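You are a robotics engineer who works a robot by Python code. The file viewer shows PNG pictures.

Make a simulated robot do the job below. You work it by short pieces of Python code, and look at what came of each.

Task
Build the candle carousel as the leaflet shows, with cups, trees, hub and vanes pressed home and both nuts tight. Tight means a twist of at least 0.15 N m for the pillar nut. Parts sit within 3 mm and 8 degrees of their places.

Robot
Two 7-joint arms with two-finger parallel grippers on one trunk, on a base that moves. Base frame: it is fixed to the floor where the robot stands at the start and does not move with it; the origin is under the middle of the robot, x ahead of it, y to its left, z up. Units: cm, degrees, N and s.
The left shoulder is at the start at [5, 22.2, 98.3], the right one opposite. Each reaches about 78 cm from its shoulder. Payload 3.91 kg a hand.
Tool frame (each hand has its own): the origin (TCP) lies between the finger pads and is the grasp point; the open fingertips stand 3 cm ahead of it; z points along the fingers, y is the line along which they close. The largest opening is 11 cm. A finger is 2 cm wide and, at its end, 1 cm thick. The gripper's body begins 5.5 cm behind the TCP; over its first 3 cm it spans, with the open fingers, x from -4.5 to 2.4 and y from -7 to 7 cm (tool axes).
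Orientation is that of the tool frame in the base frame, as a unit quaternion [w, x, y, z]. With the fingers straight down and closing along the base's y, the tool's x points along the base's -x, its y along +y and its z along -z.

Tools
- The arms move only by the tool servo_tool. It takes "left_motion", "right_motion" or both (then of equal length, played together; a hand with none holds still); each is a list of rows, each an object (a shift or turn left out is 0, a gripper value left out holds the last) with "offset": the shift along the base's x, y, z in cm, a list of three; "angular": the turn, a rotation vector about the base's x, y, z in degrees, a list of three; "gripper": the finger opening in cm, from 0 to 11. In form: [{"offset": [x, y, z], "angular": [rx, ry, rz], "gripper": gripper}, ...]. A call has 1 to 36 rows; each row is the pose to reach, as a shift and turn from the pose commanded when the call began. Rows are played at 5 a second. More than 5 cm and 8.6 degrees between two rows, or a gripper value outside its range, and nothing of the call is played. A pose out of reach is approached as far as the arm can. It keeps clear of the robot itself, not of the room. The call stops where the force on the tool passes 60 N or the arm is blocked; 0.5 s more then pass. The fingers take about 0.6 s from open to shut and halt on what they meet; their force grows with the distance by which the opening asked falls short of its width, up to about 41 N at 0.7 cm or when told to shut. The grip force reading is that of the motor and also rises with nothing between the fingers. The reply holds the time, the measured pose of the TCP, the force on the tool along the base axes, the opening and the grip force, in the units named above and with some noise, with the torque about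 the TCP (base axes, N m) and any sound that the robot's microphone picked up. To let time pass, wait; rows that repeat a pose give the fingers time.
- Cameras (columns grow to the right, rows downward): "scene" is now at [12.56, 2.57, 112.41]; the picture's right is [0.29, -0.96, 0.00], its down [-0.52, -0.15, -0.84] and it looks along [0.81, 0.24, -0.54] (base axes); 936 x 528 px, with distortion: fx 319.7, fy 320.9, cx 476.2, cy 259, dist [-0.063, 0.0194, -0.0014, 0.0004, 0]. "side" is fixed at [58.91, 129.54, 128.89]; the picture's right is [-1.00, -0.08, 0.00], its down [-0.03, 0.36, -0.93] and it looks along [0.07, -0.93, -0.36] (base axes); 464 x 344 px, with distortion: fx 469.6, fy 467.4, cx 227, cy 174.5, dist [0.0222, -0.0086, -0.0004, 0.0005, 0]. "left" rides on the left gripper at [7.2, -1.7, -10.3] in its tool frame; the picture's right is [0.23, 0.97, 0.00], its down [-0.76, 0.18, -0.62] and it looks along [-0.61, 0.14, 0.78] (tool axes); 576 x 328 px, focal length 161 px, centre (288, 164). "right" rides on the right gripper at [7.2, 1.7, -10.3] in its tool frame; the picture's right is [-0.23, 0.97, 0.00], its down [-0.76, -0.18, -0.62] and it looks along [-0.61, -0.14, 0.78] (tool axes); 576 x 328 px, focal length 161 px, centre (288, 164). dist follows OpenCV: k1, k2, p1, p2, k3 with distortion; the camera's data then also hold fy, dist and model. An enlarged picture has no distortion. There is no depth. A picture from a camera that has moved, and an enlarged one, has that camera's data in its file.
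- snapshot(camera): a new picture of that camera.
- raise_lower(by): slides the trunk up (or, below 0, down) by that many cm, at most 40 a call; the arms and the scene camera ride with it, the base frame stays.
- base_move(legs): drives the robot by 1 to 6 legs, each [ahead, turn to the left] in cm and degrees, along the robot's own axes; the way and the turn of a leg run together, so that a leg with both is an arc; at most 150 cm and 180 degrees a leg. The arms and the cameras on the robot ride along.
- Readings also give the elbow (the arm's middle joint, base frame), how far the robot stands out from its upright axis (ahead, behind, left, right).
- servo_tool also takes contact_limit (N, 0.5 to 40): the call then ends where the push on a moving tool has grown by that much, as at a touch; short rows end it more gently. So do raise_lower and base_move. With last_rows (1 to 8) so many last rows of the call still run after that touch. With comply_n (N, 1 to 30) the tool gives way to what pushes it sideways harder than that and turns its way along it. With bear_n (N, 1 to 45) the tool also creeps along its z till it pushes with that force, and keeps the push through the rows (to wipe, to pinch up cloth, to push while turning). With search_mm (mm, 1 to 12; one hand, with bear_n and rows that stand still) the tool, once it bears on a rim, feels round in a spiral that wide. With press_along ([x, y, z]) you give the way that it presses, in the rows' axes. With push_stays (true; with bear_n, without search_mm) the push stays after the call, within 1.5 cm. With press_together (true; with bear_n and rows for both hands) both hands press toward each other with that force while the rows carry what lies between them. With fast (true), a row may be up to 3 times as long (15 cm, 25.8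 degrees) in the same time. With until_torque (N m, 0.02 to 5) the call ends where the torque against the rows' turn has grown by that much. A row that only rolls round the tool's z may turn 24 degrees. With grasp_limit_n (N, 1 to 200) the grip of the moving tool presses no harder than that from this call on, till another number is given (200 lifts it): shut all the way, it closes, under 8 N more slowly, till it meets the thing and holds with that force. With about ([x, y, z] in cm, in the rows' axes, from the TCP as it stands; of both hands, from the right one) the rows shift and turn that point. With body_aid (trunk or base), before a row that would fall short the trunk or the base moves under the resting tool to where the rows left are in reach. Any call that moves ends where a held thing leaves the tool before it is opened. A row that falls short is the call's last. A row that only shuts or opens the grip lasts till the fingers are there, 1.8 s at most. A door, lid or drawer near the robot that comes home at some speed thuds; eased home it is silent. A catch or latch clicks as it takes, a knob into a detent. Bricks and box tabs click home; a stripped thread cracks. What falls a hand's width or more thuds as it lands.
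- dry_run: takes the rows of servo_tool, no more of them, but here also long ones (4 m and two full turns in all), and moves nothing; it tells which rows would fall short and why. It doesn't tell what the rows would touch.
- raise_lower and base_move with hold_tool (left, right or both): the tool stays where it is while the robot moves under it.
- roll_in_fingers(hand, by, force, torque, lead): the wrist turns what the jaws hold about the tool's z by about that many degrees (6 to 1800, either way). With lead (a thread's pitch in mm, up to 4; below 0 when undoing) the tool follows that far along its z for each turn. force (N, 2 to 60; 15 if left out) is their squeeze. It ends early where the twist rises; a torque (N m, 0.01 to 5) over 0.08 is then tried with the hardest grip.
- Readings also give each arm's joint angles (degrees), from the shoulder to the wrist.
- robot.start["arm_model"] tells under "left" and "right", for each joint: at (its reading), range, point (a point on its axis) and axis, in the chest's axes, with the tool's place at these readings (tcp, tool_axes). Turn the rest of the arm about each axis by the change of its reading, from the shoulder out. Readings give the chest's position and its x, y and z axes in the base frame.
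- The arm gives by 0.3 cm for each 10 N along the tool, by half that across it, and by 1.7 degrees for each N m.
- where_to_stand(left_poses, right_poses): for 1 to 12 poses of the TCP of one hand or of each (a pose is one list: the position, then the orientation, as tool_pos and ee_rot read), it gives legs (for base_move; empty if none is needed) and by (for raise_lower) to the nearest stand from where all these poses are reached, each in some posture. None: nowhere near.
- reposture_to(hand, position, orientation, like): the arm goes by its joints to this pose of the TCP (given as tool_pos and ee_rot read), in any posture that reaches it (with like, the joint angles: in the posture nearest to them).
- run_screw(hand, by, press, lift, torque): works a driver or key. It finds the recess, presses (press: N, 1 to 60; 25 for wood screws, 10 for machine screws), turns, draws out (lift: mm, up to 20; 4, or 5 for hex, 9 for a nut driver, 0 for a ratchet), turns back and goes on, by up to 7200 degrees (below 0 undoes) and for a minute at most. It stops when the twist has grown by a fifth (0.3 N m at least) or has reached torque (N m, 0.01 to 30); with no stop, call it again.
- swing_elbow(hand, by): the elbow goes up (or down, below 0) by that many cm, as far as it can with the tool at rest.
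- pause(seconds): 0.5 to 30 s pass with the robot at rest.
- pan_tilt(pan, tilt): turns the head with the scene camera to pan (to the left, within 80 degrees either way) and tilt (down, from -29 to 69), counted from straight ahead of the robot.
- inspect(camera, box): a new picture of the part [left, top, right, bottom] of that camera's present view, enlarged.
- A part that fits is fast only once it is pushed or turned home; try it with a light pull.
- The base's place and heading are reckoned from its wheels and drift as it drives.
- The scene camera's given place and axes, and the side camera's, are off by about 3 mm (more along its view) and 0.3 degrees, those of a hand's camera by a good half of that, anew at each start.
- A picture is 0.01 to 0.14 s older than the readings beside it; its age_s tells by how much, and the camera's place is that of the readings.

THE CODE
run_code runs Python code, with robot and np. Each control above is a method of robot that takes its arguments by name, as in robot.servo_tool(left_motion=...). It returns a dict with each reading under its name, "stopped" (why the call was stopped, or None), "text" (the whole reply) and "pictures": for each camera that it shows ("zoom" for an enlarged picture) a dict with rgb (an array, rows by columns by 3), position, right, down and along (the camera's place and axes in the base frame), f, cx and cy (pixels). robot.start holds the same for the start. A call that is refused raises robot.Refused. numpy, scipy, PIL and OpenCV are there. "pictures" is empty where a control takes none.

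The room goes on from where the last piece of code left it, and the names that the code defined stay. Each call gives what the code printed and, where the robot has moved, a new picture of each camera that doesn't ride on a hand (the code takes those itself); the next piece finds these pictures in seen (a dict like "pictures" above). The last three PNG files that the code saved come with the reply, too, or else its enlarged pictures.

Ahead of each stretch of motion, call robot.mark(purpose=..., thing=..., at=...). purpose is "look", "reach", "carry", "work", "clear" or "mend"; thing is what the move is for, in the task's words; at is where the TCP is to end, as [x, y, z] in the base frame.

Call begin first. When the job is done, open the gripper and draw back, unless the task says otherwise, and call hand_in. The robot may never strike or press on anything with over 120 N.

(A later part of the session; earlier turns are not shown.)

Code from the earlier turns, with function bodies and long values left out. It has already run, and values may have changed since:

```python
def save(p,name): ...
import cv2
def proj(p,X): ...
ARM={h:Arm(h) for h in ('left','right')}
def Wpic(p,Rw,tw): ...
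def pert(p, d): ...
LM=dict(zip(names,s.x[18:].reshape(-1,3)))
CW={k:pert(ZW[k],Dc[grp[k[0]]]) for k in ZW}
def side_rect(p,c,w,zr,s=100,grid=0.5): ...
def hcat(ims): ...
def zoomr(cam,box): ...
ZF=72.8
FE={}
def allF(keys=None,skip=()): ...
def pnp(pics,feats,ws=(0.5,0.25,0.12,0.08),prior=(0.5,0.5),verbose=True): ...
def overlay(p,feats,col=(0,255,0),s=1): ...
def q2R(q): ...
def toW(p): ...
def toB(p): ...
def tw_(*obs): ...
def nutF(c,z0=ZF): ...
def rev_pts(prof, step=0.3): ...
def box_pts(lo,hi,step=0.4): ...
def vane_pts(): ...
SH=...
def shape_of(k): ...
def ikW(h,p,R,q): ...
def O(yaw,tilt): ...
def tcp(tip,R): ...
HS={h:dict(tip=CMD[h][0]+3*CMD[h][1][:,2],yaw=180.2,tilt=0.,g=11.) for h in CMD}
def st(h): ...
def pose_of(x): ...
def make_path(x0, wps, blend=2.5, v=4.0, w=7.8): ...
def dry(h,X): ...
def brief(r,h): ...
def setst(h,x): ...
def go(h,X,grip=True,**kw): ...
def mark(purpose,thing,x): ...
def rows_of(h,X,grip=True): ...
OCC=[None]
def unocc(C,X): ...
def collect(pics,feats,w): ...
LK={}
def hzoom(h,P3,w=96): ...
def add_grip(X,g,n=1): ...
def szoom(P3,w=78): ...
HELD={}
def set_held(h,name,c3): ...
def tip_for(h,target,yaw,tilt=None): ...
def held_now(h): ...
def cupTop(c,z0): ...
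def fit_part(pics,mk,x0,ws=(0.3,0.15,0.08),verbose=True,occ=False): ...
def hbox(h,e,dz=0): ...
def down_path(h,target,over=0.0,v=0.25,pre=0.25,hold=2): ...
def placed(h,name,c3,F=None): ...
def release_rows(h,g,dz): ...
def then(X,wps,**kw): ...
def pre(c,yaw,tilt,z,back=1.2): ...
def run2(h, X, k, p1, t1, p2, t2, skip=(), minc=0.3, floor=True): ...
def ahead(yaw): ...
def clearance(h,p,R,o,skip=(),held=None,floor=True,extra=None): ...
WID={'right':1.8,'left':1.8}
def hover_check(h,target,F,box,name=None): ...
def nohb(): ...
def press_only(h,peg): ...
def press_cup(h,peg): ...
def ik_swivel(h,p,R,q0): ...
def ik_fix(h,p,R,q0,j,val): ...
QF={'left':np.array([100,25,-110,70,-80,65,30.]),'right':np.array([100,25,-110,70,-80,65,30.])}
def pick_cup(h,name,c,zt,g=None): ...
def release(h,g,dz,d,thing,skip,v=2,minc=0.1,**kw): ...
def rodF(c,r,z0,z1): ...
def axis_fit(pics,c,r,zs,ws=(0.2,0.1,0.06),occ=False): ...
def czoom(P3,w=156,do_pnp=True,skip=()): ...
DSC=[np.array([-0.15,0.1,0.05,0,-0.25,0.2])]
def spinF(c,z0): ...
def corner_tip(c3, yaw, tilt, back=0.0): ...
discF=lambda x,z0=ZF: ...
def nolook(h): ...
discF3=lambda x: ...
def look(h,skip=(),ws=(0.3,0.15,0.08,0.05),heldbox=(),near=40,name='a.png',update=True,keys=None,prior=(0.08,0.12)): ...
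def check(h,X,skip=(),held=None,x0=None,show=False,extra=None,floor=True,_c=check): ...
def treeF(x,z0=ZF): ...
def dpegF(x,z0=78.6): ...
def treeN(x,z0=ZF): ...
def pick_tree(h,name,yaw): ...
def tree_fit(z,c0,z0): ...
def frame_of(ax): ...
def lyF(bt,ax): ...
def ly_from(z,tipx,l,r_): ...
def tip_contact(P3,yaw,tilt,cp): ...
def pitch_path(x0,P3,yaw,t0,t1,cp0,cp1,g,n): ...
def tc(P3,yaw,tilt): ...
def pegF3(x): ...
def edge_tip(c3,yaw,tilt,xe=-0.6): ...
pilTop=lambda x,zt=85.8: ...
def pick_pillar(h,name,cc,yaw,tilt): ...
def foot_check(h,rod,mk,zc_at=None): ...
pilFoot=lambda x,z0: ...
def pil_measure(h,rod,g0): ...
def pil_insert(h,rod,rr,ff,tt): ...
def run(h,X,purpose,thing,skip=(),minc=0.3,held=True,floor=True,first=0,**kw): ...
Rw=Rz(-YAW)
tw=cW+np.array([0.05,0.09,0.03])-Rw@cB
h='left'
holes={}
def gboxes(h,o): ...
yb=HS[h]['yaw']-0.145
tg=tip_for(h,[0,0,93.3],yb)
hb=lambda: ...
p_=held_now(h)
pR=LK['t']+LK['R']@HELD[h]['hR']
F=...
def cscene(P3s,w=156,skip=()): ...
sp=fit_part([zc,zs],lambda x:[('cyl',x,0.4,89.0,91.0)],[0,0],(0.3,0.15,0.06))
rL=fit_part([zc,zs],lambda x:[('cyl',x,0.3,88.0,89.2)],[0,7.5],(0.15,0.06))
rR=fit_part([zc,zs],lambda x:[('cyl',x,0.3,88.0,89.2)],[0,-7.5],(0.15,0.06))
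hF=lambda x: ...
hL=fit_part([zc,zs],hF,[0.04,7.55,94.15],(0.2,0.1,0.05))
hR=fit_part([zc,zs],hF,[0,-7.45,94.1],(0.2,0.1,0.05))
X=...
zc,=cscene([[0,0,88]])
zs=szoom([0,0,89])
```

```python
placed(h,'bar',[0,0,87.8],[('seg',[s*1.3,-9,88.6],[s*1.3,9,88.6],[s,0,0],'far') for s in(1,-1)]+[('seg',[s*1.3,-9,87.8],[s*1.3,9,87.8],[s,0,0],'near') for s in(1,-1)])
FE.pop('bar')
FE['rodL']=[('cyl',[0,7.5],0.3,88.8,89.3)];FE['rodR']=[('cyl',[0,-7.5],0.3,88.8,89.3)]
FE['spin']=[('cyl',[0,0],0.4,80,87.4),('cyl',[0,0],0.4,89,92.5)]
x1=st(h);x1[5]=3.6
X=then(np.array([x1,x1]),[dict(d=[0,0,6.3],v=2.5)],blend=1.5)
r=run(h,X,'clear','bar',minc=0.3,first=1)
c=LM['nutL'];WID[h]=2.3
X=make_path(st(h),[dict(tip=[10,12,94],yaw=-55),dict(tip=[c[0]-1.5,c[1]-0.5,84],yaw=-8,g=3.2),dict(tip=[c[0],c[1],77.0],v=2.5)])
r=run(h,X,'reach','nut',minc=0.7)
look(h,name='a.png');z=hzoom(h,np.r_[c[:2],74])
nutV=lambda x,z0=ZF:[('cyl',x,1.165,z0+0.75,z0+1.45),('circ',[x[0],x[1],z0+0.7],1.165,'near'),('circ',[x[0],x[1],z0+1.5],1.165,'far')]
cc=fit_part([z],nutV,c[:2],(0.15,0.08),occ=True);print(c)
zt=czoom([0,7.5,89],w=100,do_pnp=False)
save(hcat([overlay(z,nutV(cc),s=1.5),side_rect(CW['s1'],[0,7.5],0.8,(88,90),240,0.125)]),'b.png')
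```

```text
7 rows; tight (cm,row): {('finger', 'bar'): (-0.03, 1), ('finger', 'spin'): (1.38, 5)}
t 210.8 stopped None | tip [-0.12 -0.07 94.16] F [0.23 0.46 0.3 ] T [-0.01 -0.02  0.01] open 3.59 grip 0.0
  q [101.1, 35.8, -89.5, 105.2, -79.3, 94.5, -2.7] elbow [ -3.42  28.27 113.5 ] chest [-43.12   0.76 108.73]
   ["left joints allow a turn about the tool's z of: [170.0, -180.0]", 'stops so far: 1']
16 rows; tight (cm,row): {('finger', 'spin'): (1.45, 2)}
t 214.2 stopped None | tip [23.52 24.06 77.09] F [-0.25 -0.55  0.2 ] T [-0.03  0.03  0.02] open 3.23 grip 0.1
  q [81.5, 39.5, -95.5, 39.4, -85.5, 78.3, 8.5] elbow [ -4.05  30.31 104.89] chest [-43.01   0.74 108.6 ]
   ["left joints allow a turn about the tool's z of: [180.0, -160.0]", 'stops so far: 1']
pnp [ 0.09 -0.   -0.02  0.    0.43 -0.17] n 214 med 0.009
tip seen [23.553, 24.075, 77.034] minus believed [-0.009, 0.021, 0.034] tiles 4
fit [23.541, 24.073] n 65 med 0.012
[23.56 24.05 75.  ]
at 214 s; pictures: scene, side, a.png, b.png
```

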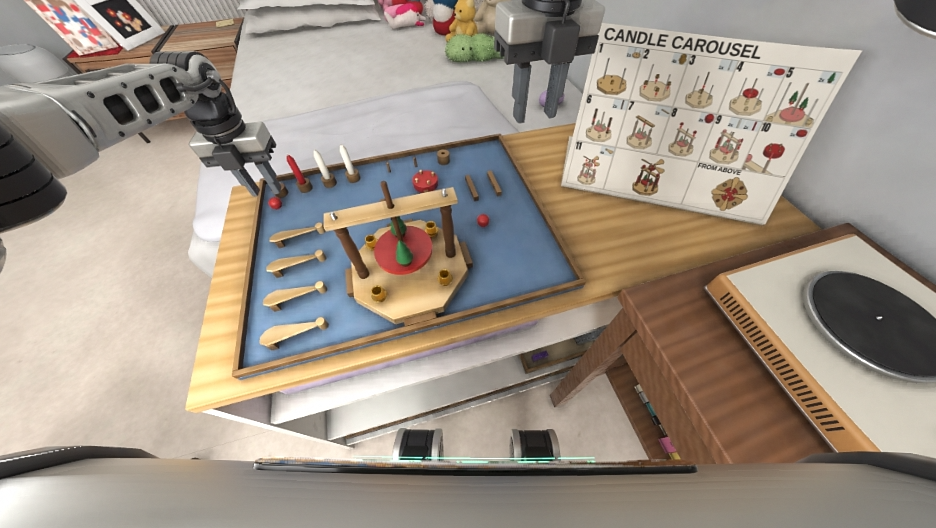

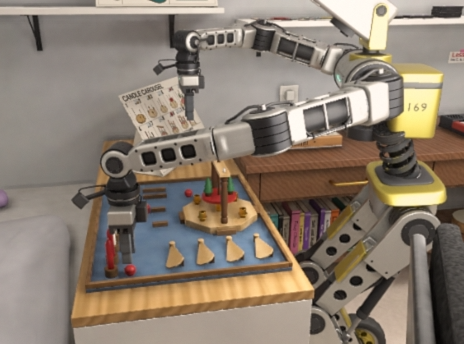

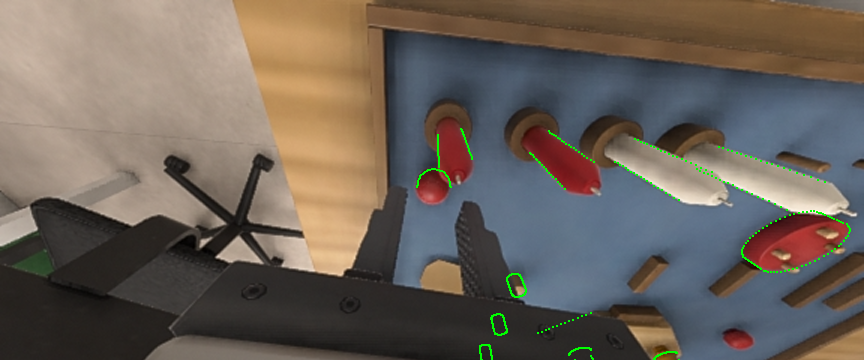

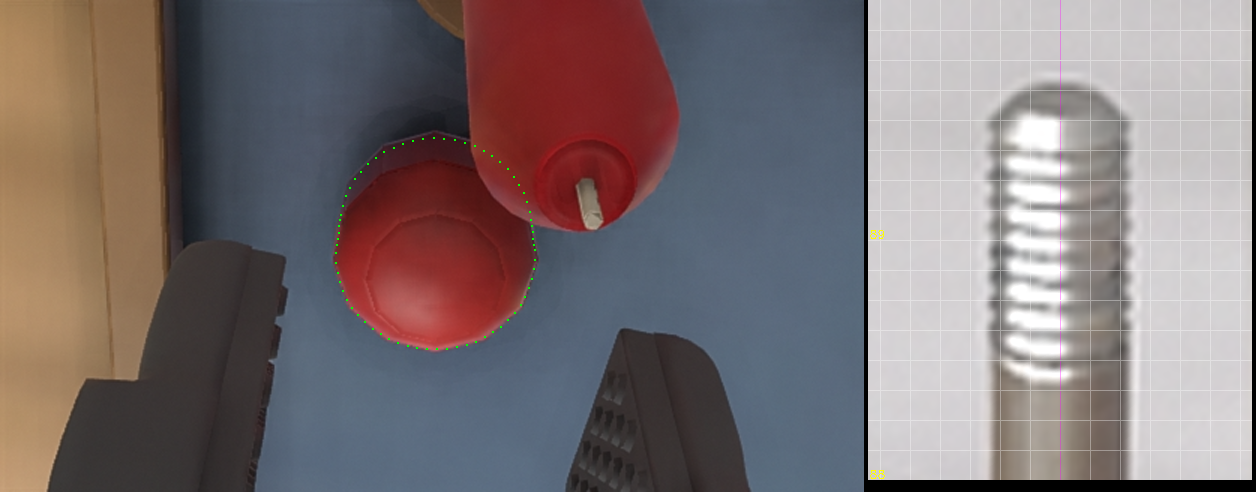

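```python
def pick_nut(h,name,cc):
    X=make_path(st(h),[dict(tip=[cc[0],cc[1],74.4],v=1.4),dict(tip=[cc[0],cc[1],73.2],v=0.6)],blend=1.5);X=add_grip(np.vstack([X,X[-1]]),0)
    r=run(h,X,'reach','nut',skip=(name,),minc=0.2,grasp_limit_n=25);HS[h]['g']=0.
    look(h,name=None,skip=(name,));z=hzoom(h,np.r_[cc[:2],74])
    c2=fit_part([z],nutV,cc[:2],(0.15,0.08),occ=True);set_held(h,name,np.r_[c2,ZF]);return overlay(z,nutV(c2))
im1=pick_nut(h,'nutL',cc);save(im1,'a.png')
tg=tip_for(h,[0,7.5,90.05],40)
X=make_path(st(h),[dict(d=[0,0,3.0],v=1.8),dict(d=[-3,-1.5,9]),dict(tip=[8,13,93.5],yaw=25),dict(tip=tg+[1.0,0.7,1.8],yaw=40,v=3.5),dict(tip=tg,v=1.2)])
r=run(h,X,'carry','nut',minc=0.3,grip=False)
def nut_check(h,rod):
    look(h,name=None,heldbox=hbox(h,[1.3,1.3,1.2],1.1));p_=held_now(h);print('held',p_)
    zc,=cscene([np.r_[rod,90]],w=110);zs=szoom(np.r_[rod,90]);z=hzoom(h,p_);OCC[0]=None
    F=[('cyl',p_,0.78,p_[2]+.05,p_[2]+.45),('circ',p_,0.78,'near'),('cyl',rod,0.3,88.7,89.4)]+nutV(p_,p_[2])
    save(hcat([overlay(zc,F)[:,250:700],overlay(zs,F,s=3)[300:760,500:900],overlay(z,F)[:,150:450]]),'b.png');return p_,zc,zs
p_,zc,zs=nut_check(h,[0,7.5])
```

```text
8 rows; tight (cm,row): {('finger', 'rim'): (0.35, 4), ('finger', 'floor'): (0.4, 8)}
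t 216.3 stopped None | tip [23.36 24.03 73.11] F [-0.25 -0.14 -0.3 ] T [-0.04 -0.03 -0.02] open 2.23 grip 24.8
  q [77.0, 36.3, -95.1, 33.6, -85.0, 74.5, 5.8] elbow [ -3.69  28.63 103.08] chest [-43.02   0.74 108.6 ]
   ["left joints allow a turn about the tool's z of: [170.0, -160.0]", 'stops so far: 1']
pnp [ 0.06 -0.01 -0.13 -0.    0.28 -0.27] n 153 med 0.007
tip seen [23.534, 24.093, 73.106] minus believed [-0.007, 0.02, -0.094] tiles 3
fit [23.515, 24.15] n 25 med 0.029
held at (tool) [-0.03 -0.05  3.31]
16 rows; tight (cm,row): {('finger', 'floor'): (0.49, 1), ('finger', 'rim'): (0.79, 2), ('held', 'rodL'): (0.66, 16)}
t 219.8 stopped None | tip [-0.02  7.46 90.37] F [ 0.37  0.21 -0.4 ] T [-0.02  0.01  0.03] open 2.2 grip 23.7
  q [100.1, 50.8, -95.0, 115.5, -83.0, 89.8, 121.2] elbow [ -6.11  35.63 112.09] chest [-43.18   0.68 108.76]
   ["left joints allow a turn about the tool's z of: [290.0, -50.0]", 'stops so far: 1']
pnp [-0.07 -0.13 -0.04  0.01 -0.06  0.03] n 419 med 0.022
tip seen [0.001, 7.347, 90.314] minus believed [-0.054, -0.128, -0.041] tiles 6
held [-0.05  7.37 90.01]
pnp [ 0.01  0.02 -0.   -0.03  0.01  0.03] n 917 med 0.017
at 220 s; pictures: scene, side, a.png, b.png
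```

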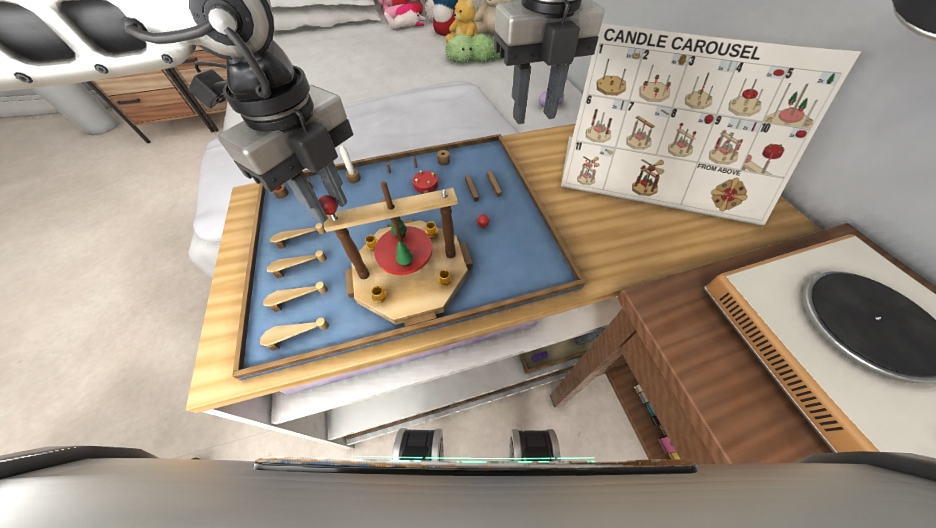

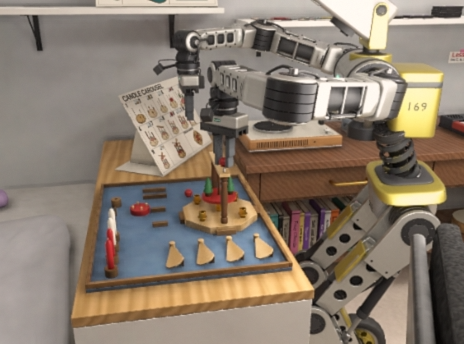

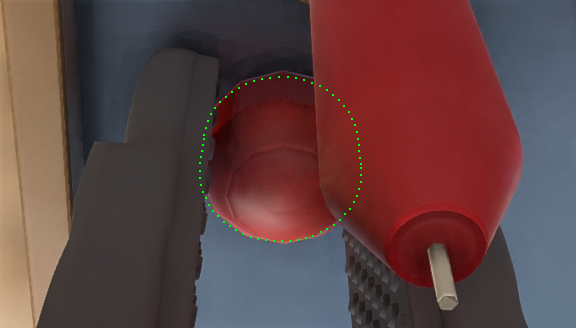

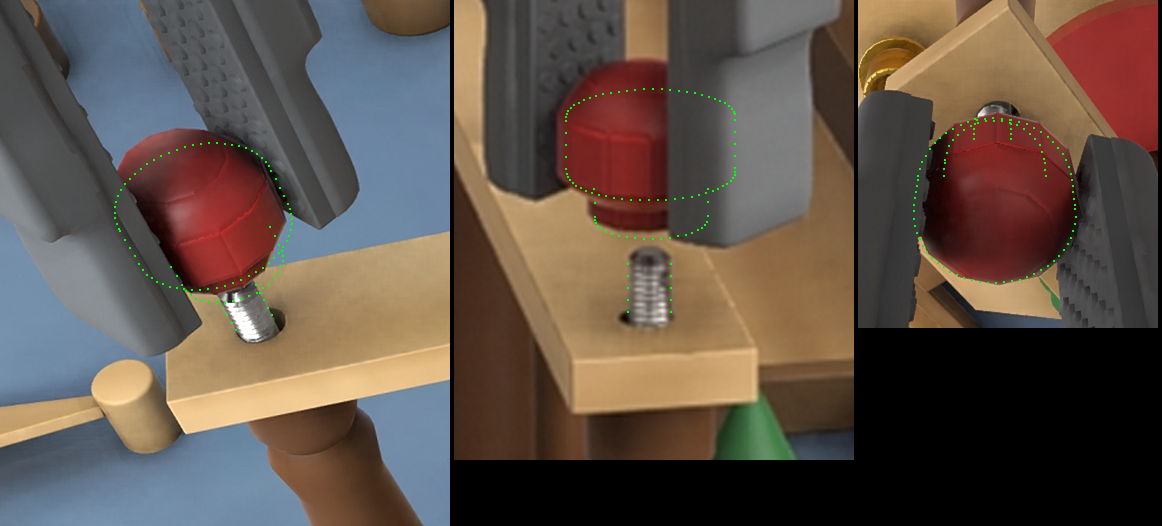

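```python
rod=np.array([0,7.5])
zc,=cscene([np.r_[rod,90]],w=80);zs=szoom(np.r_[rod,90]);z=hzoom('left',held_now('left'))
print(zc['rgb'].shape,zs['rgb'].shape,z['rgb'].shape)
from PIL import Image
Image.fromarray(zc['rgb']).save('a.png');Image.fromarray(zs['rgb']).save('b.png');Image.fromarray(z['rgb']).save('c.png')
```

```text
pnp [ 0.01  0.01 -0.   -0.01  0.01  0.03] n 869 med 0.016
(526, 936, 3) (348, 464, 3) (328, 576, 3)
at 220 s; pictures: a.png, b.png, c.png
```

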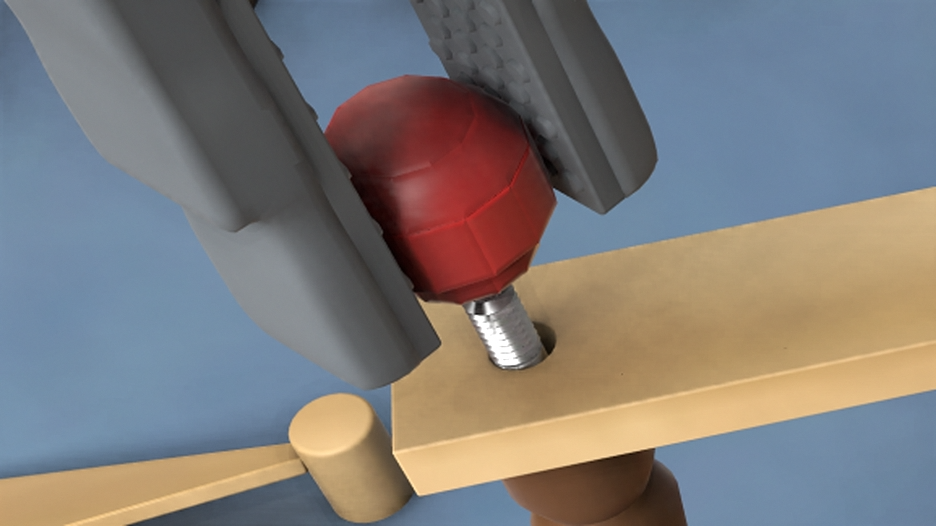

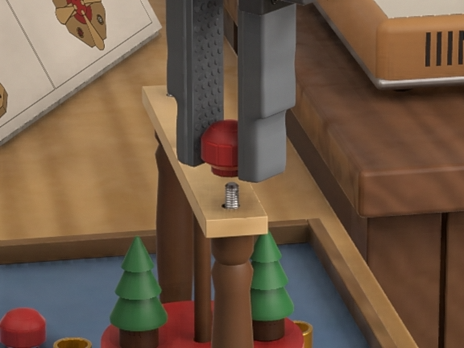

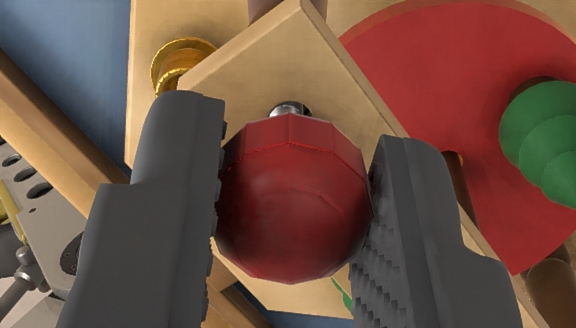

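```python
OCC[0]=None
zs=szoom(np.r_[rod,90],w=40)
xr=fit_part([zc,zs],lambda x:rodF(x,0.3,88.75,89.3),[0,7.5],(0.15,0.08))
p_=np.array([0.05,7.45,90.07])
F=[('cyl',p_,0.78,p_[2]+.05,p_[2]+.45),('circ',p_,0.78,'near'),('cyl',xr,0.3,88.7,89.4)]+nutV(p_,p_[2])+[('circ',[xr[0],xr[1],88.6],0.3,'near')]
save(hcat([overlay(zc,F)[:,250:700],overlay(zs,F,s=2)[100:626,250:750]]),'b.png')
```

```text
fit [-0.033, 7.487] n 24 med 0.021
at 220 s; pictures: b.png
```

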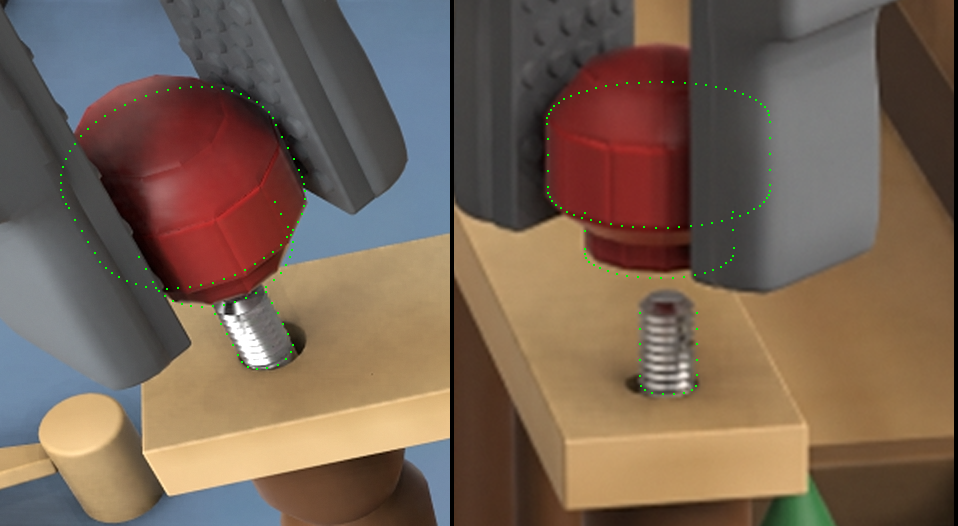

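```python
h='left'
HS[h]['tip']=np.array([0.05,7.44,90.40]);HELD[h]['pt']=np.array([0,0,3.3]);nolook(h)
X=make_path(st(h),[dict(tip=[-0.03,7.485,90.15],n=1),dict(d=[0,0,-0.85],v=0.15)],blend=1.0)
print(X)
mark('carry','nut',X[-1]);r=go(h,X,contact_limit=3)
zs=szoom(np.r_[rod,89.6],w=40);zc,=cscene([np.r_[rod,89.6]],w=80)
save(hcat([zc['rgb'][:,250:700],cv2.resize(zs['rgb'],None,fx=2,fy=2)[100:626,250:750]]),'b.png')
```

```text
[[ 0.01  7.46 90.28 40.    0.    0.  ]
 [-0.03  7.48 90.09 40.    0.    0.  ]
 [-0.03  7.49 89.94 40.    0.    0.  ]
 [-0.03  7.49 89.8  40.    0.    0.  ]
 [-0.03  7.49 89.66 40.    0.    0.  ]
 [-0.03  7.49 89.51 40.    0.    0.  ]
 [-0.03  7.49 89.37 40.    0.    0.  ]
 [-0.03  7.49 89.3  40.    0.    0.  ]]
t 221.7 stopped None | tip [-0.21  7.53 89.35] F [-1.46 -1.57  0.6 ] T [-0.19  0.22  0.02] open 2.2 grip 24.5
  q [98.9, 51.0, -95.6, 115.8, -84.4, 88.6, 121.3] elbow [ -6.38  35.79 111.69] chest [-43.18   0.68 108.76]
   ["left joints allow a turn about the tool's z of: [290.0, -50.0]", 'stops so far: 1']
pnp [ 0.04 -0.    0.05 -0.05  0.06  0.09] n 843 med 0.014
at 222 s; pictures: scene, side, b.png
```

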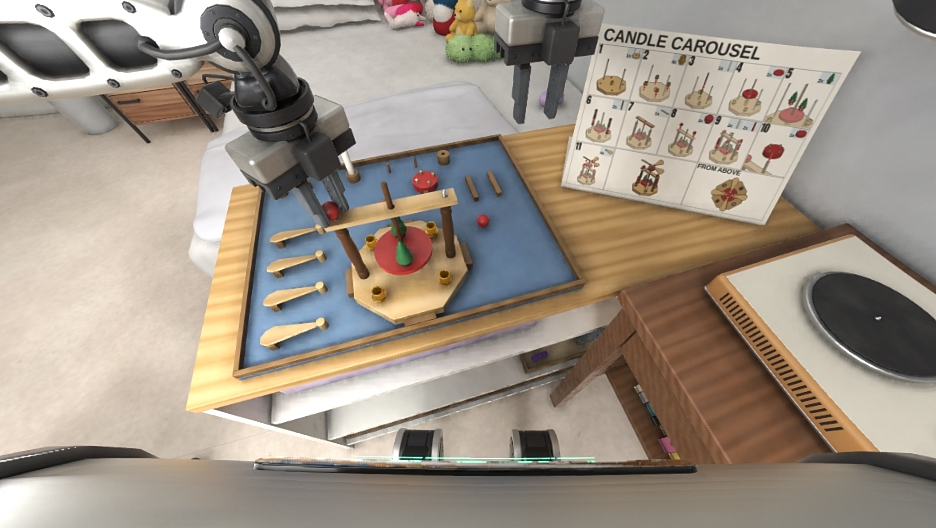

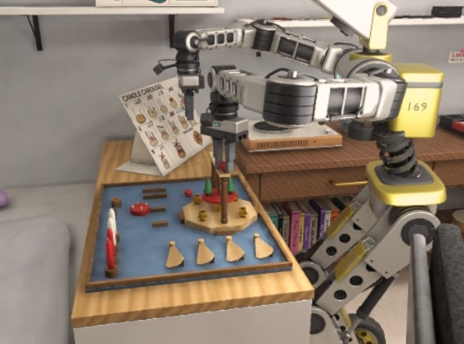

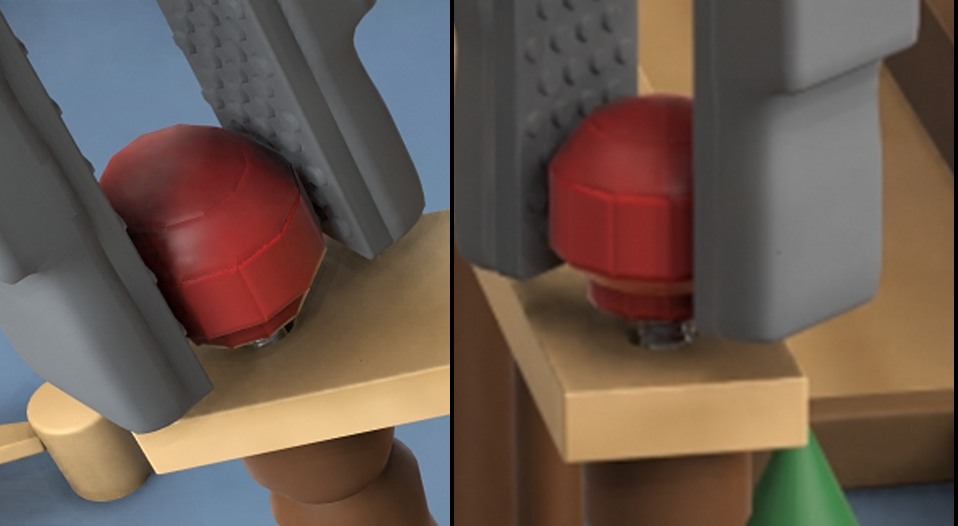

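```python
x=st(h);X=np.array([np.r_[x[:3],x[3]-a,0,0] for a in [10,30,52,74,96,118,140,162,184,206,228,250,268,278]])
print(robot.dry_run(left_motion=rows_of(h,X))['text'])
o=check(h,X,skip=('rodL',))
```

```text
left hand would fall short: row 14 (row 14: joint 3, 7 at its end (1 is at the shoulder); short by 0.2 cm and 19.0 degrees; another posture of the arm reaches the last pose; with body_aid the robot looks for a place from which the rows are in reach)
14 rows; tight (cm,row): {('finger', 'bar'): (0.7, 1)}
at 222 s; pictures: scene, side
```

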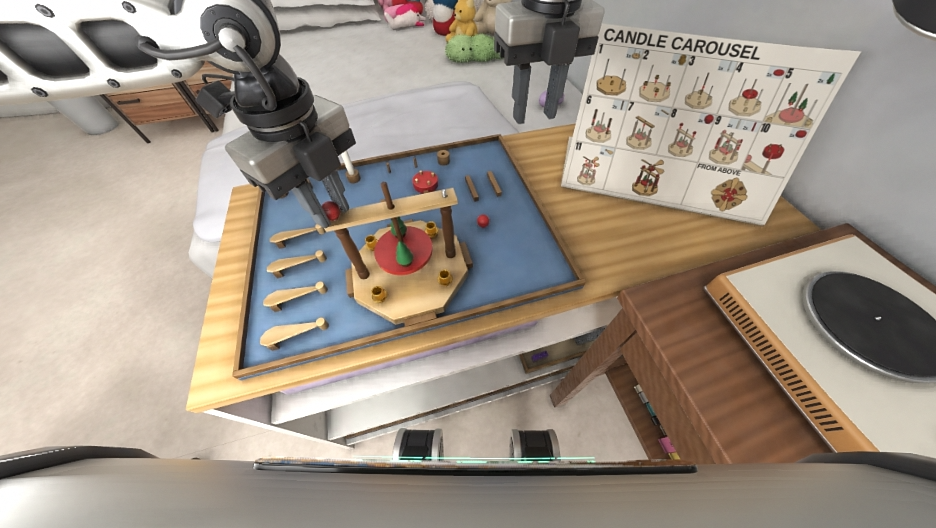

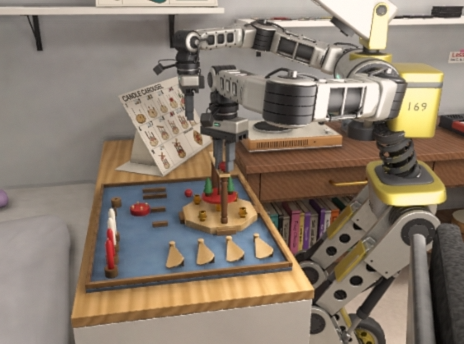

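```python
X=np.array([np.r_[x[:3],x[3]-a,0,0] for a in [10,30,52,74,96,118,140,162,184,206,226,240]])
t_=robot.dry_run(left_motion=rows_of(h,X))['text'];print(t_)
if 'every row is in reach' in t_:
    mark('work','nut',X[-1]);r=go(h,X,bear_n=4,until_torque=0.25)
    print(r['text'])
    zs=szoom(np.r_[rod,89.6],w=40);zc,=cscene([np.r_[rod,89.6]],w=80)
    save(hcat([zc['rgb'][:,250:700],cv2.resize(zs['rgb'],None,fx=2,fy=2)[100:626,250:750]]),'b.png')
```

```text
every row is in reach
t 224.7 stopped None | tip [-0.01  7.63 89.05] F [ 1.97 -1.15  2.9 ] T [0.06 0.   0.01] open 2.2 grip 23.7
  q [89.9, 51.2, -85.4, 116.1, -88.4, 93.9, -118.2] elbow [ -6.12  35.89 108.64] chest [-43.17   0.67 108.76]
   ["left joints allow a turn about the tool's z of: [50.0, -290.0]", 'stops so far: 1']
t: 224.7
left_tool_pos: [67.82, 22.78, 92.09]
left_ee_rot: [0.004, 0.042, 0.999, 0.0]
left_wrist_force: [2.2, -0.6, 2.9]
left_torque: [0.06, 0.02, 0.01]
left_opening: 2.2
left_grasp_force: 23.7
left_joint angles: [89.9, 51.2, -85.4, 116.1, -88.4, 93.9, -118.2]
left_elbow: [54.55, 48.46, 108.68]
right_tool_pos: [80.35, -4.61, 98.07]
right_ee_rot: [0.001, 0.991, 0.131, -0.001]
right_wrist_force: [0.3, 0.5, -0.6]
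right_torque: [0.0, 0.03, -0.01]
right_opening: 3.54
right_grasp_force: 0.2
right_joint angles: [107.2, 16.8, -102.6, 69.6, -72.1, 89.2, 34.0]
right_elbow: [59.98, -25.01, 117.07]
left joints allow a turn about the tool's z of: [50.0, -290.0]
trunk travel left (down, up): [-33.0, 15.3]
robot x, y, heading: [27.97, 4.91, -1.6]
stands out: [62.6, 29.3, 50.3, 35.9]
chest position: [28.0, 4.77, 108.8]
chest axes: [[0.9995, -0.0302, -0.0001], [0.0302, 0.9995, 0.0], [0.0001, 0.0, 1.0]]
head pan, tilt: [0.0, 54.9]
stops so far: 1
pnp [ 0.02 -0.11  0.04  0.01  0.04  0.15] n 821 med 0.014
at 225 s; pictures: scene, side, b.png
```

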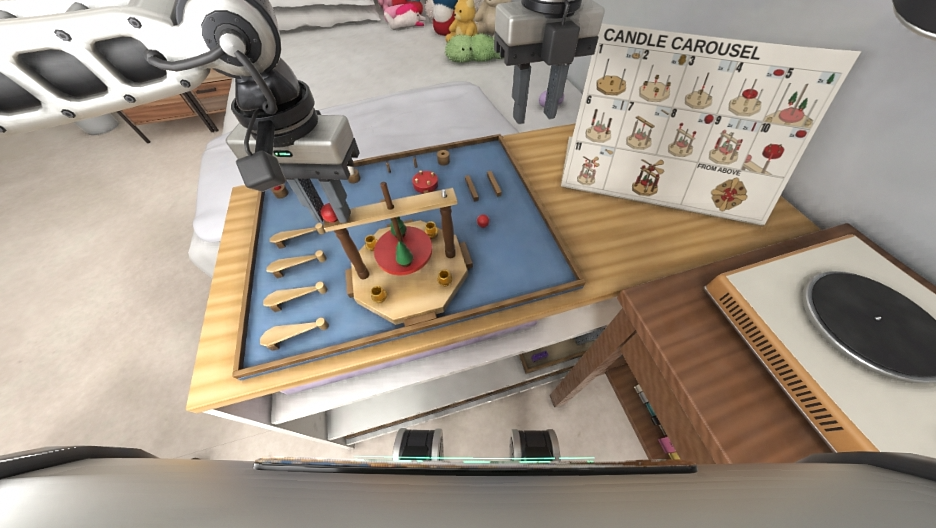

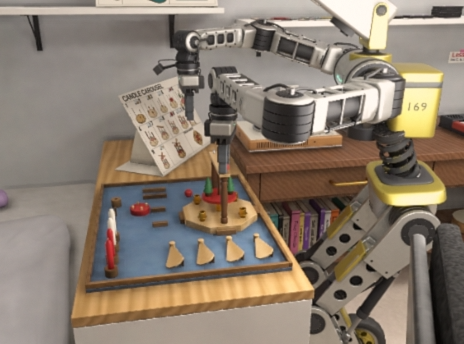

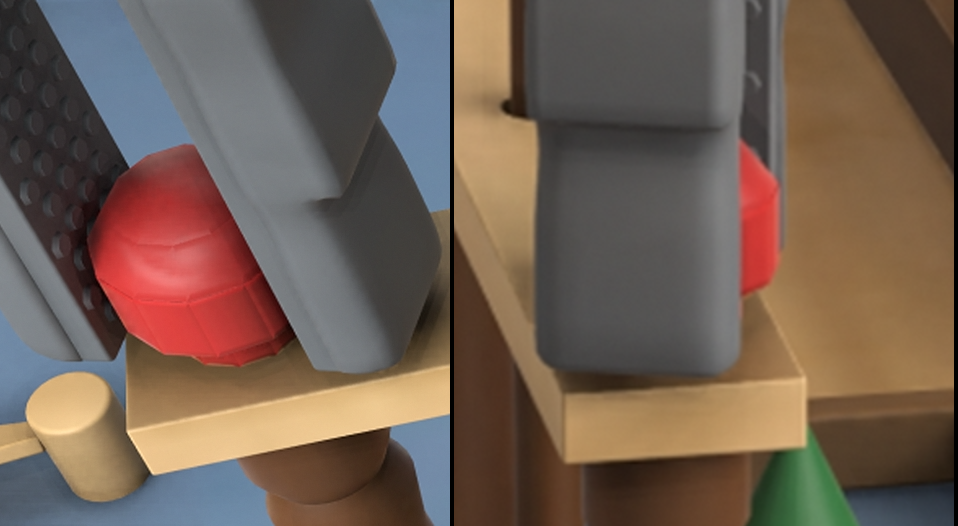

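```python
robot.mark(purpose='work',thing='nut',at=[round(float(a),1) for a in toB(np.array([0,7.5,91.9]))])
r=robot.roll_in_fingers(hand='left',by=1080,force=20,torque=0.25,lead=1.0);brief(r,h);print(r['text'])
zs=szoom(np.r_[rod,89.6],w=40);zc,=cscene([np.r_[rod,89.6]],w=80)
save(hcat([zc['rgb'][:,250:700],cv2.resize(zs['rgb'],None,fx=2,fy=2)[100:626,250:750]]),'b.png')
```

```text
t 285.2 stopped the twist at the wrist rose to the torque asked for | tip [ 0.01  7.58 88.83] F [-0.1  -0.39  0.2 ] T [ 0.02  0.01 -0.02] open 3.49 grip 0.0
  q [71.7, 48.4, -63.9, 116.1, -95.9, 105.6, -75.5] elbow [ -6.46  34.77 103.06] chest [-43.18   0.68 108.76]
   ['stops so far: 1', 'fingers rolled: 855.0', 'strokes: 7', 'stopped: the twist at the wrist rose to the torque asked for']
t: 285.2
left_tool_pos: [67.85, 22.76, 91.87]
left_ee_rot: [0.002, -0.33, 0.944, -0.004]
left_wrist_force: [0.0, -0.4, 0.2]
left_mean force: [0.14, 0.08, 0.11]
left_torque: [0.02, 0.02, -0.02]
left_opening: 3.49
left_grasp_force: 0.0
left_joint angles: [71.7, 48.4, -63.9, 116.1, -95.9, 105.6, -75.5]
left_elbow: [54.51, 47.29, 103.1]
right_tool_pos: [80.33, -4.6, 98.07]
right_ee_rot: [0.001, 0.991, 0.131, -0.001]
right_wrist_force: [-0.6, 0.7, 0.4]
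right_mean force: [-0.09, -0.01, -0.19]
right_torque: [0.0, -0.02, 0.0]
right_opening: 3.54
right_grasp_force: 0.1
right_joint angles: [107.2, 16.8, -102.6, 69.6, -72.1, 89.2, 34.0]
right_elbow: [59.98, -25.01, 117.07]
trunk travel left (down, up): [-33.0, 15.3]
robot x, y, heading: [27.96, 4.91, -1.6]
stands out: [62.6, 29.3, 50.1, 35.9]
chest position: [27.99, 4.77, 108.8]
chest axes: [[0.9995, -0.0301, 0.0], [0.0301, 0.9995, 0.0], [0.0, 0.0, 1.0]]
head pan, tilt: [0.0, 54.9]
stops so far: 1
fingers rolled: 855.0
strokes: 7
stopped: the twist at the wrist rose to the torque asked for
pnp [ 0.02 -0.1   0.06 -0.    0.06  0.15] n 798 med 0.015
at 285 s; pictures: scene, side, b.png
```

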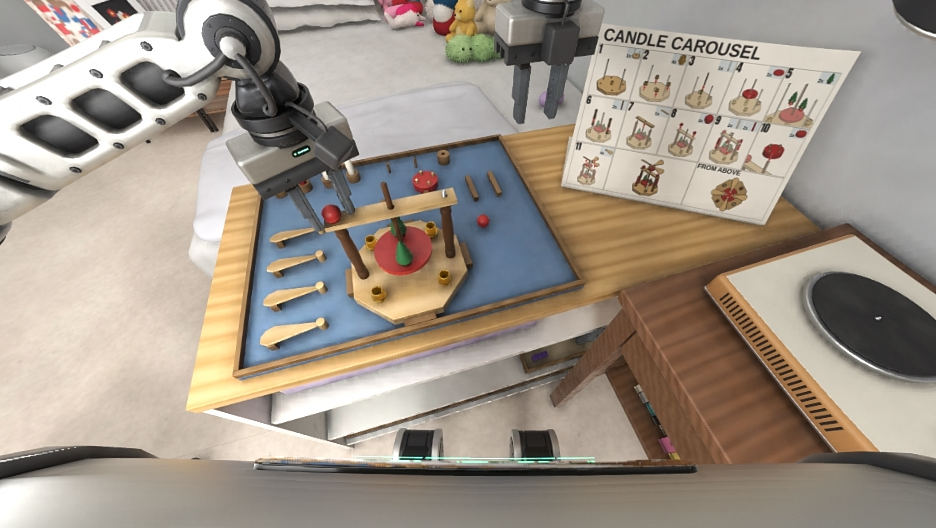

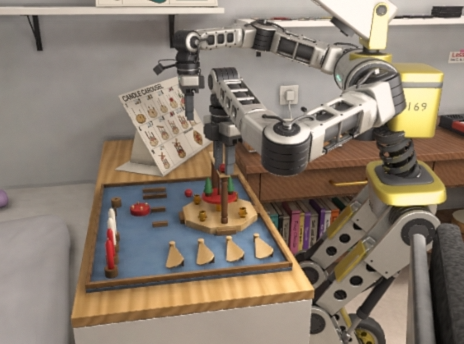

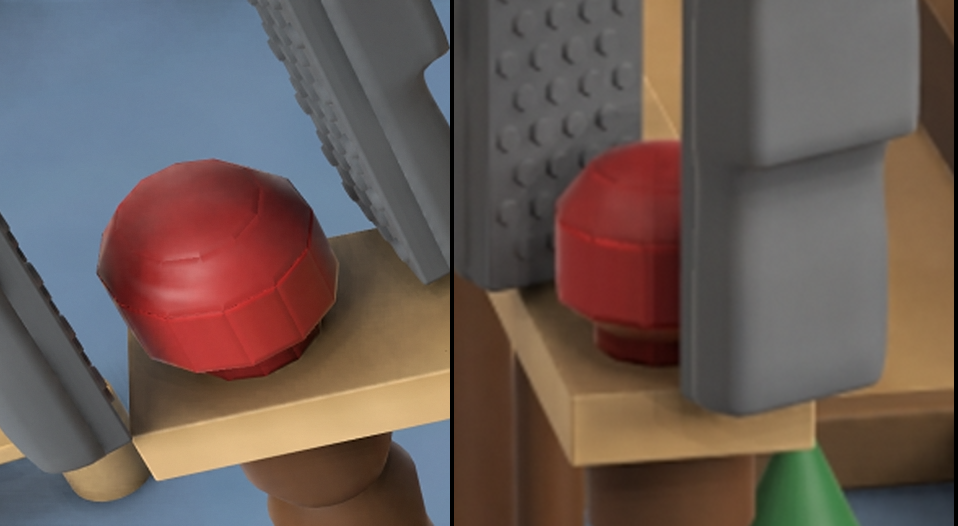

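```python
def resync(h,r,yaw_near,g):
    p=toW(r[h+'_tool_pos']);R=Rw@q2R(r[h+'_ee_rot'])
    ys=np.arange(yaw_near-180,yaw_near+180,0.1);y=ys[np.argmax([np.trace(O(a,0).T@R) for a in ys])]
    from scipy.spatial.transform import Rotation as Ro
    print('yaw',y,'resid',np.degrees(Ro.from_matrix(R@O(y,0).T).as_rotvec()))
    HS[h]=dict(tip=p+3*R[:,2],yaw=float(y),tilt=0.,g=g)
resync('left',r,-160,3.5)
placed('left','nutL',[-0.03,7.49,88.6],nutV([-0.03,7.49],88.6))
print(HS['left'],WID,QF)
for j in robot.start['arm_model']['left']['joints'] if 'joints' in robot.start['arm_model']['left'] else []: print(j['range'])
print(SH['ca'].min(0),SH['ca'].max(0),FE['ca1'],FE['cup1'],FE['cup2'],FE['cup3'],FE['cup4'])
```

```text
yaw -156.5999999999583 resid [-0.44 -0.26 -0.03]
{'tip': array([ 0.01,  7.58, 88.83]), 'yaw': -156.5999999999583, 'tilt': 0.0, 'g': 3.5} {'right': 1.8, 'left': 2.3} {'left': array([ 100.,   25., -110.,   70.,  -80.,   65.,   30.]), 'right': array([ 100.,   25., -110.,   70.,  -80.,   65.,   30.])}
[-0.7  -0.68  0.  ] [0.7  0.68 9.  ] [('cyl', array([27.5 , 23.5 , 81.31]), 0.7, 75.3, 80.2)] [('circ', [-5.303, 5.303, 77.25999999999999], 0.9, 'far'), ('cyl', [-5.303, 5.303], 0.9, 76.39999999999999, 77.2), ('circ', [-5.303, 5.303, 75.78], 1.2, 'near')] [('circ', [5.303, -5.303, 77.25999999999999], 0.9, 'far'), ('cyl', [5.303, -5.303], 0.9, 76.39999999999999, 77.2), ('circ', [5.303, -5.303, 75.78], 1.2, 'near')] [('circ', [5.303, 5.303, 77.25999999999999], 0.9, 'far'), ('cyl', [5.303, 5.303], 0.9, 76.39999999999999, 77.2), ('circ', [5.303, 5.303, 75.78], 1.2, 'near')] [('circ', [-5.303, -5.303, 77.25999999999999], 0.9, 'far'), ('cyl', [-5.303, -5.303], 0.9, 76.39999999999999, 77.2), ('circ', [-5.303, -5.303, 75.78], 1.2, 'near')]
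at 285 s; pictures: none, as the robot has not moved
```

```python
print(ARM['left'].rng.T); print(gboxes('left',2.0))
SHL=np.array([-31.9,20.5,0])
CA={'ca1':(27.5,23.5),'ca2':(27.5,18.26),'ca3':(27.5,13.08),'ca4':(27.51,7.87)}
def best_ik(h,p,R,q3s=(-110,-90,-70),q7=None):
    out=[]
    for q3 in q3s:
        q0=QF[h].copy()
        if q7 is not None:q0[6]=q7
        q,e=ik_fix(h,toB(p),Rw.T@R,q0,2,q3);out.append((round(e,2),np.round(q).astype(int).tolist()))
    return min(out,key=lambda a:a[0])
WID['left']=1.4
for k in('ca4','ca1'):
  for yaw,tilt in[(-15,12),(-15,16),(-15,20),(-30,16),(-30,20),(-45,20)]:
    for z in (78.5,84):
        p,R=pose_of(np.r_[CA[k],z,yaw,tilt]);print(k,yaw,tilt,z,best_ik('left',p,R),clearance('left',p,R,3.4,skip=(k,)))
```

```text
[[ -66.  -23. -147.    2. -164. -115. -172.]
 [ 170.  147.  147.  144.  164.  115.  172.]]
[('finger', array([0.  , 1.55, 1.65]), array([0.97, 0.55, 1.35]), None), ('finger', array([ 0. ,  1.8, -2. ]), array([1.15, 0.8 , 2.3 ]), None), ('finger', array([ 0.  ,  1.95, -4.9 ]), array([1.4 , 0.95, 0.6 ]), None), ('finger', array([ 0.  , -1.55,  1.65]), array([0.97, 0.55, 1.35]), None), ('finger', array([ 0. , -1.8, -2. ]), array([1.15, 0.8 , 2.3 ]), None), ('finger', array([ 0.  , -1.95, -4.9 ]), array([1.4 , 0.95, 0.6 ]), None), ('body', array([ 0.  ,  0.  , -8.05]), array([2.6 , 5.65, 2.55]), None), ('cable', array([-3.5,  0. , -8.2]), array([1.05, 1.8 , 2.1 ]), None), ('wrist', array([  0. ,   0. , -16.5]), array([3.5, 3.5, 6. ]), None), ('cam', array([  8.01,  -1.89, -10.99]), array([2.3, 2.3, 1.6]), array([[ 0.23, -0.76, -0.61],
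       [ 0.97,  0.18,  0.14],
       [ 0.  , -0.62,  0.78]])), ('arm', array([  5.2,  -1.2, -12.6]), array([2. , 1.5, 1. ]), None)]
ca4 -15 12 78.5 (np.float64(54.94), [81, 25, -110, 8, -77, 19, 7]) (1.18, 'finger', 'ca3')
ca4 -15 12 84 (np.float64(54.2), [84, 25, -110, 8, -77, 20, 6]) (3.03, 'finger', 'ca3')
ca4 -15 16 78.5 (np.float64(54.34), [81, 25, -110, 8, -77, 18, 8]) (1.15, 'finger', 'ca3')
ca4 -15 16 84 (np.float64(53.58), [84, 25, -110, 8, -77, 19, 7]) (2.98, 'finger', 'ca3')
ca4 -15 20 78.5 (np.float64(53.77), [81, 25, -110, 8, -77, 16, 8]) (1.13, 'finger', 'ca3')
ca4 -15 20 84 (np.float64(52.98), [84, 25, -110, 8, -78, 17, 8]) (2.95, 'finger', 'ca3')
ca4 -30 16 78.5 (np.float64(54.48), [81, 25, -110, 8, -72, 17, -10]) (0.84, 'finger', 'ca3')
ca4 -30 16 84 (np.float64(53.72), [84, 25, -110, 8, -73, 19, -10]) (3.08, 'finger', 'ca3')
ca4 -30 20 78.5 (np.float64(53.94), [81, 25, -110, 8, -71, 16, -10]) (0.72, 'finger', 'ca3')
ca4 -30 20 84 (np.float64(53.16), [84, 25, -110, 8, -71, 17, -10]) (3.05, 'finger', 'ca3')
ca4 -45 20 78.5 (np.float64(54.32), [81, 25, -110, 8, -65, 17, -28]) (1.06, 'finger', 'ca3')
ca4 -45 20 84 (np.float64(53.54), [84, 26, -110, 8, -66, 18, -27]) (3.47, 'finger', 'ca3')
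ca1 -15 12 78.5 (np.float64(53.11), [81, 32, -110, 8, -73, 19, -1]) (1.52, 'finger', 'ca2')
ca1 -15 12 84 (np.float64(52.37), [84, 32, -110, 8, -74, 20, -2]) (3.32, 'finger', 'ca2')
ca1 -15 16 78.5 (np.float64(52.51), [80, 32, -110, 8, -73, 18, -1]) (1.61, 'finger', 'ca2')
ca1 -15 16 84 (np.float64(51.74), [83, 32, -110, 8, -74, 19, -1]) (3.36, 'finger', 'ca2')
ca1 -15 20 78.5 (np.float64(51.94), [80, 32, -110, 8, -73, 17, -1]) (1.62, 'finger', 'ca2')
ca1 -15 20 84 (np.float64(51.15), [83, 32, -110, 8, -73, 18, -1]) (3.39, 'finger', 'ca2')
ca1 -30 16 78.5 (np.float64(52.73), [80, 32, -110, 8, -68, 18, -18]) (1.73, 'finger', 'ca2')
ca1 -30 16 84 (np.float64(51.97), [83, 32, -110, 8, -69, 19, -18]) (3.46, 'finger', 'ca2')
ca1 -30 20 78.5 (np.float64(52.21), [80, 32, -110, 8, -66, 17, -19]) (1.74, 'finger', 'ca2')
ca1 -30 20 84 (np.float64(51.43), [83, 32, -110, 8, -67, 18, -19]) (3.51, 'finger', 'ca2')
ca1 -45 20 78.5 (np.float64(52.69), [80, 33, -110, 8, -60, 17, -36]) (2.26, 'finger', 'ca2')
ca1 -45 20 84 (np.float64(51.92), [83, 33, -110, 8, -62, 19, -36]) (3.88, 'finger', 'ca2')
at 285 s; pictures: none, as the robot has not moved
```

```python
ex={'nutR2':shape_of('nut')+np.array([0,-7.5,88.6])}
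for c,yaws in[((5.303,5.303),(-100,-120,-135,-150,-170)),((5.303,-5.303),(-100,-120,-135,-150,-170,-190)),((-5.303,5.303),(10,-10,-30,-45)),((-5.303,-5.303),(10,-10,-30,-45))]:
  for tilt in(16,20):
    for yaw in yaws:
        p,R=pose_of(np.r_[c,81.6,yaw,tilt]);print(c,yaw,tilt,best_ik('left',p,R,q7=80+yaw),clearance('left',p,R,2.6,extra=ex))
```

```text
(5.303, 5.303) -100 16 (np.float64(37.25), [83, 23, -110, 8, -57, 31, -84]) (-0.61, 'body', 'nutL')
(5.303, 5.303) -120 16 (np.float64(38.39), [83, 23, -110, 8, -57, 33, -103]) (-0.12, 'body', 'nutL')
(5.303, 5.303) -135 16 (np.float64(39.18), [84, 23, -110, 8, -59, 34, -117]) (0.97, 'body', 'nutL')
(5.303, 5.303) -150 16 (np.float64(39.87), [84, 23, -110, 8, -62, 36, -131]) (2.22, 'body', 'nutL')
(5.303, 5.303) -170 16 (np.float64(40.54), [84, 22, -110, 8, -66, 37, -150]) (2.15, 'cam', 'spin')
(5.303, 5.303) -100 20 (np.float64(37.26), [83, 24, -110, 8, -52, 30, -85]) (-0.6, 'body', 'nutL')
(5.303, 5.303) -120 20 (np.float64(38.67), [83, 24, -110, 8, -53, 33, -104]) (0.29, 'body', 'nutL')
(5.303, 5.303) -135 20 (np.float64(39.66), [84, 23, -110, 8, -56, 35, -118]) (1.55, 'body', 'nutL')
(5.303, 5.303) -150 20 (np.float64(40.52), [84, 23, -110, 8, -59, 36, -132]) (2.48, 'finger', 'pil1')
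(5.303, 5.303) -170 20 (np.float64(41.36), [84, 22, -110, 8, -65, 38, -151]) (2.34, 'finger', 'tree1')
(5.303, -5.303) -100 16 (np.float64(39.72), [83, 18, -110, 8, -58, 28, -78]) (0.1, 'body', 'spin')
(5.303, -5.303) -120 16 (np.float64(40.83), [84, 18, -110, 8, -58, 30, -97]) (1.16, 'body', 'bar')
(5.303, -5.303) -135 16 (np.float64(41.63), [84, 17, -110, 8, -59, 32, -112]) (1.45, 'body', 'spin')
(5.303, -5.303) -150 16 (np.float64(42.35), [84, 17, -110, 8, -62, 33, -126]) (2.01, 'body', 'spin')
(5.303, -5.303) -170 16 (np.float64(43.08), [84, 17, -110, 8, -66, 35, -145]) (2.24, 'finger', 'tree1')
(5.303, -5.303) -190 16 (np.float64(43.48), [84, 16, -110, 8, -71, 36, -164]) (2.32, 'finger', 'tree1')
(5.303, -5.303) -100 20 (np.float64(39.65), [83, 18, -110, 8, -54, 28, -79]) (0.1, 'body', 'spin')
(5.303, -5.303) -120 20 (np.float64(41.03), [83, 18, -110, 8, -54, 30, -98]) (1.13, 'body', 'bar')
(5.303, -5.303) -135 20 (np.float64(42.03), [84, 18, -110, 8, -56, 32, -112]) (1.51, 'body', 'spin')
(5.303, -5.303) -150 20 (np.float64(42.93), [84, 18, -110, 8, -59, 34, -126]) (2.13, 'finger', 'disc')
(5.303, -5.303) -170 20 (np.float64(43.85), [84, 17, -110, 8, -64, 36, -145]) (2.24, 'finger', 'tree1')
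(5.303, -5.303) -190 20 (np.float64(44.35), [85, 16, -110, 8, -70, 37, -164]) (2.34, 'finger', 'tree1')
(-5.303, 5.303) 10 16 (np.float64(25.47), [83, 18, -110, 8, -82, 33, 36]) (2.24, 'finger', 'tree2')
(-5.303, 5.303) -10 16 (np.float64(25.12), [83, 19, -110, 8, -76, 32, 14]) (2.32, 'finger', 'tree2')
(-5.303, 5.303) -30 16 (np.float64(25.21), [83, 20, -110, 8, -69, 31, -9]) (2.17, 'body', 'nutL')
(-5.303, 5.303) -45 16 (np.float64(25.55), [83, 21, -110, 8, -65, 32, -26]) (0.93, 'body', 'nutL')
(-5.303, 5.303) 10 20 (np.float64(24.77), [82, 18, -110, 8, -85, 31, 38]) (2.24, 'finger', 'tree2')
(-5.303, 5.303) -10 20 (np.float64(24.34), [82, 19, -110, 8, -77, 30, 15]) (2.34, 'finger', 'tree2')
(-5.303, 5.303) -30 20 (np.float64(24.44), [82, 20, -110, 8, -68, 29, -9]) (2.48, 'finger', 'pil1')
(-5.303, 5.303) -45 20 (np.float64(24.87), [82, 21, -110, 8, -62, 30, -27]) (1.51, 'body', 'nutL')
(-5.303, -5.303) 10 16 (np.float64(28.69), [83, 12, -110, 8, -85, 31, 43]) (2.15, 'cam', 'spin')
(-5.303, -5.303) -10 16 (np.float64(28.24), [83, 13, -110, 8, -79, 30, 21]) (2.24, 'finger', 'tree2')
(-5.303, -5.303) -30 16 (np.float64(28.2), [83, 14, -110, 8, -73, 29, -2]) (2.01, 'body', 'spin')
(-5.303, -5.303) -45 16 (np.float64(28.44), [83, 14, -110, 8, -68, 29, -19]) (1.45, 'body', 'spin')
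(-5.303, -5.303) 10 20 (np.float64(28.06), [82, 12, -110, 8, -88, 30, 45]) (2.34, 'finger', 'tree2')
(-5.303, -5.303) -10 20 (np.float64(27.5), [82, 13, -110, 8, -81, 28, 22]) (2.24, 'finger', 'tree2')
(-5.303, -5.303) -30 20 (np.float64(27.44), [82, 14, -110, 8, -72, 27, -2]) (2.13, 'finger', 'disc')
(-5.303, -5.303) -45 20 (np.float64(27.75), [82, 15, -110, 8, -66, 28, -19]) (1.51, 'body', 'spin')
at 285 s; pictures: none, as the robot has not moved
```

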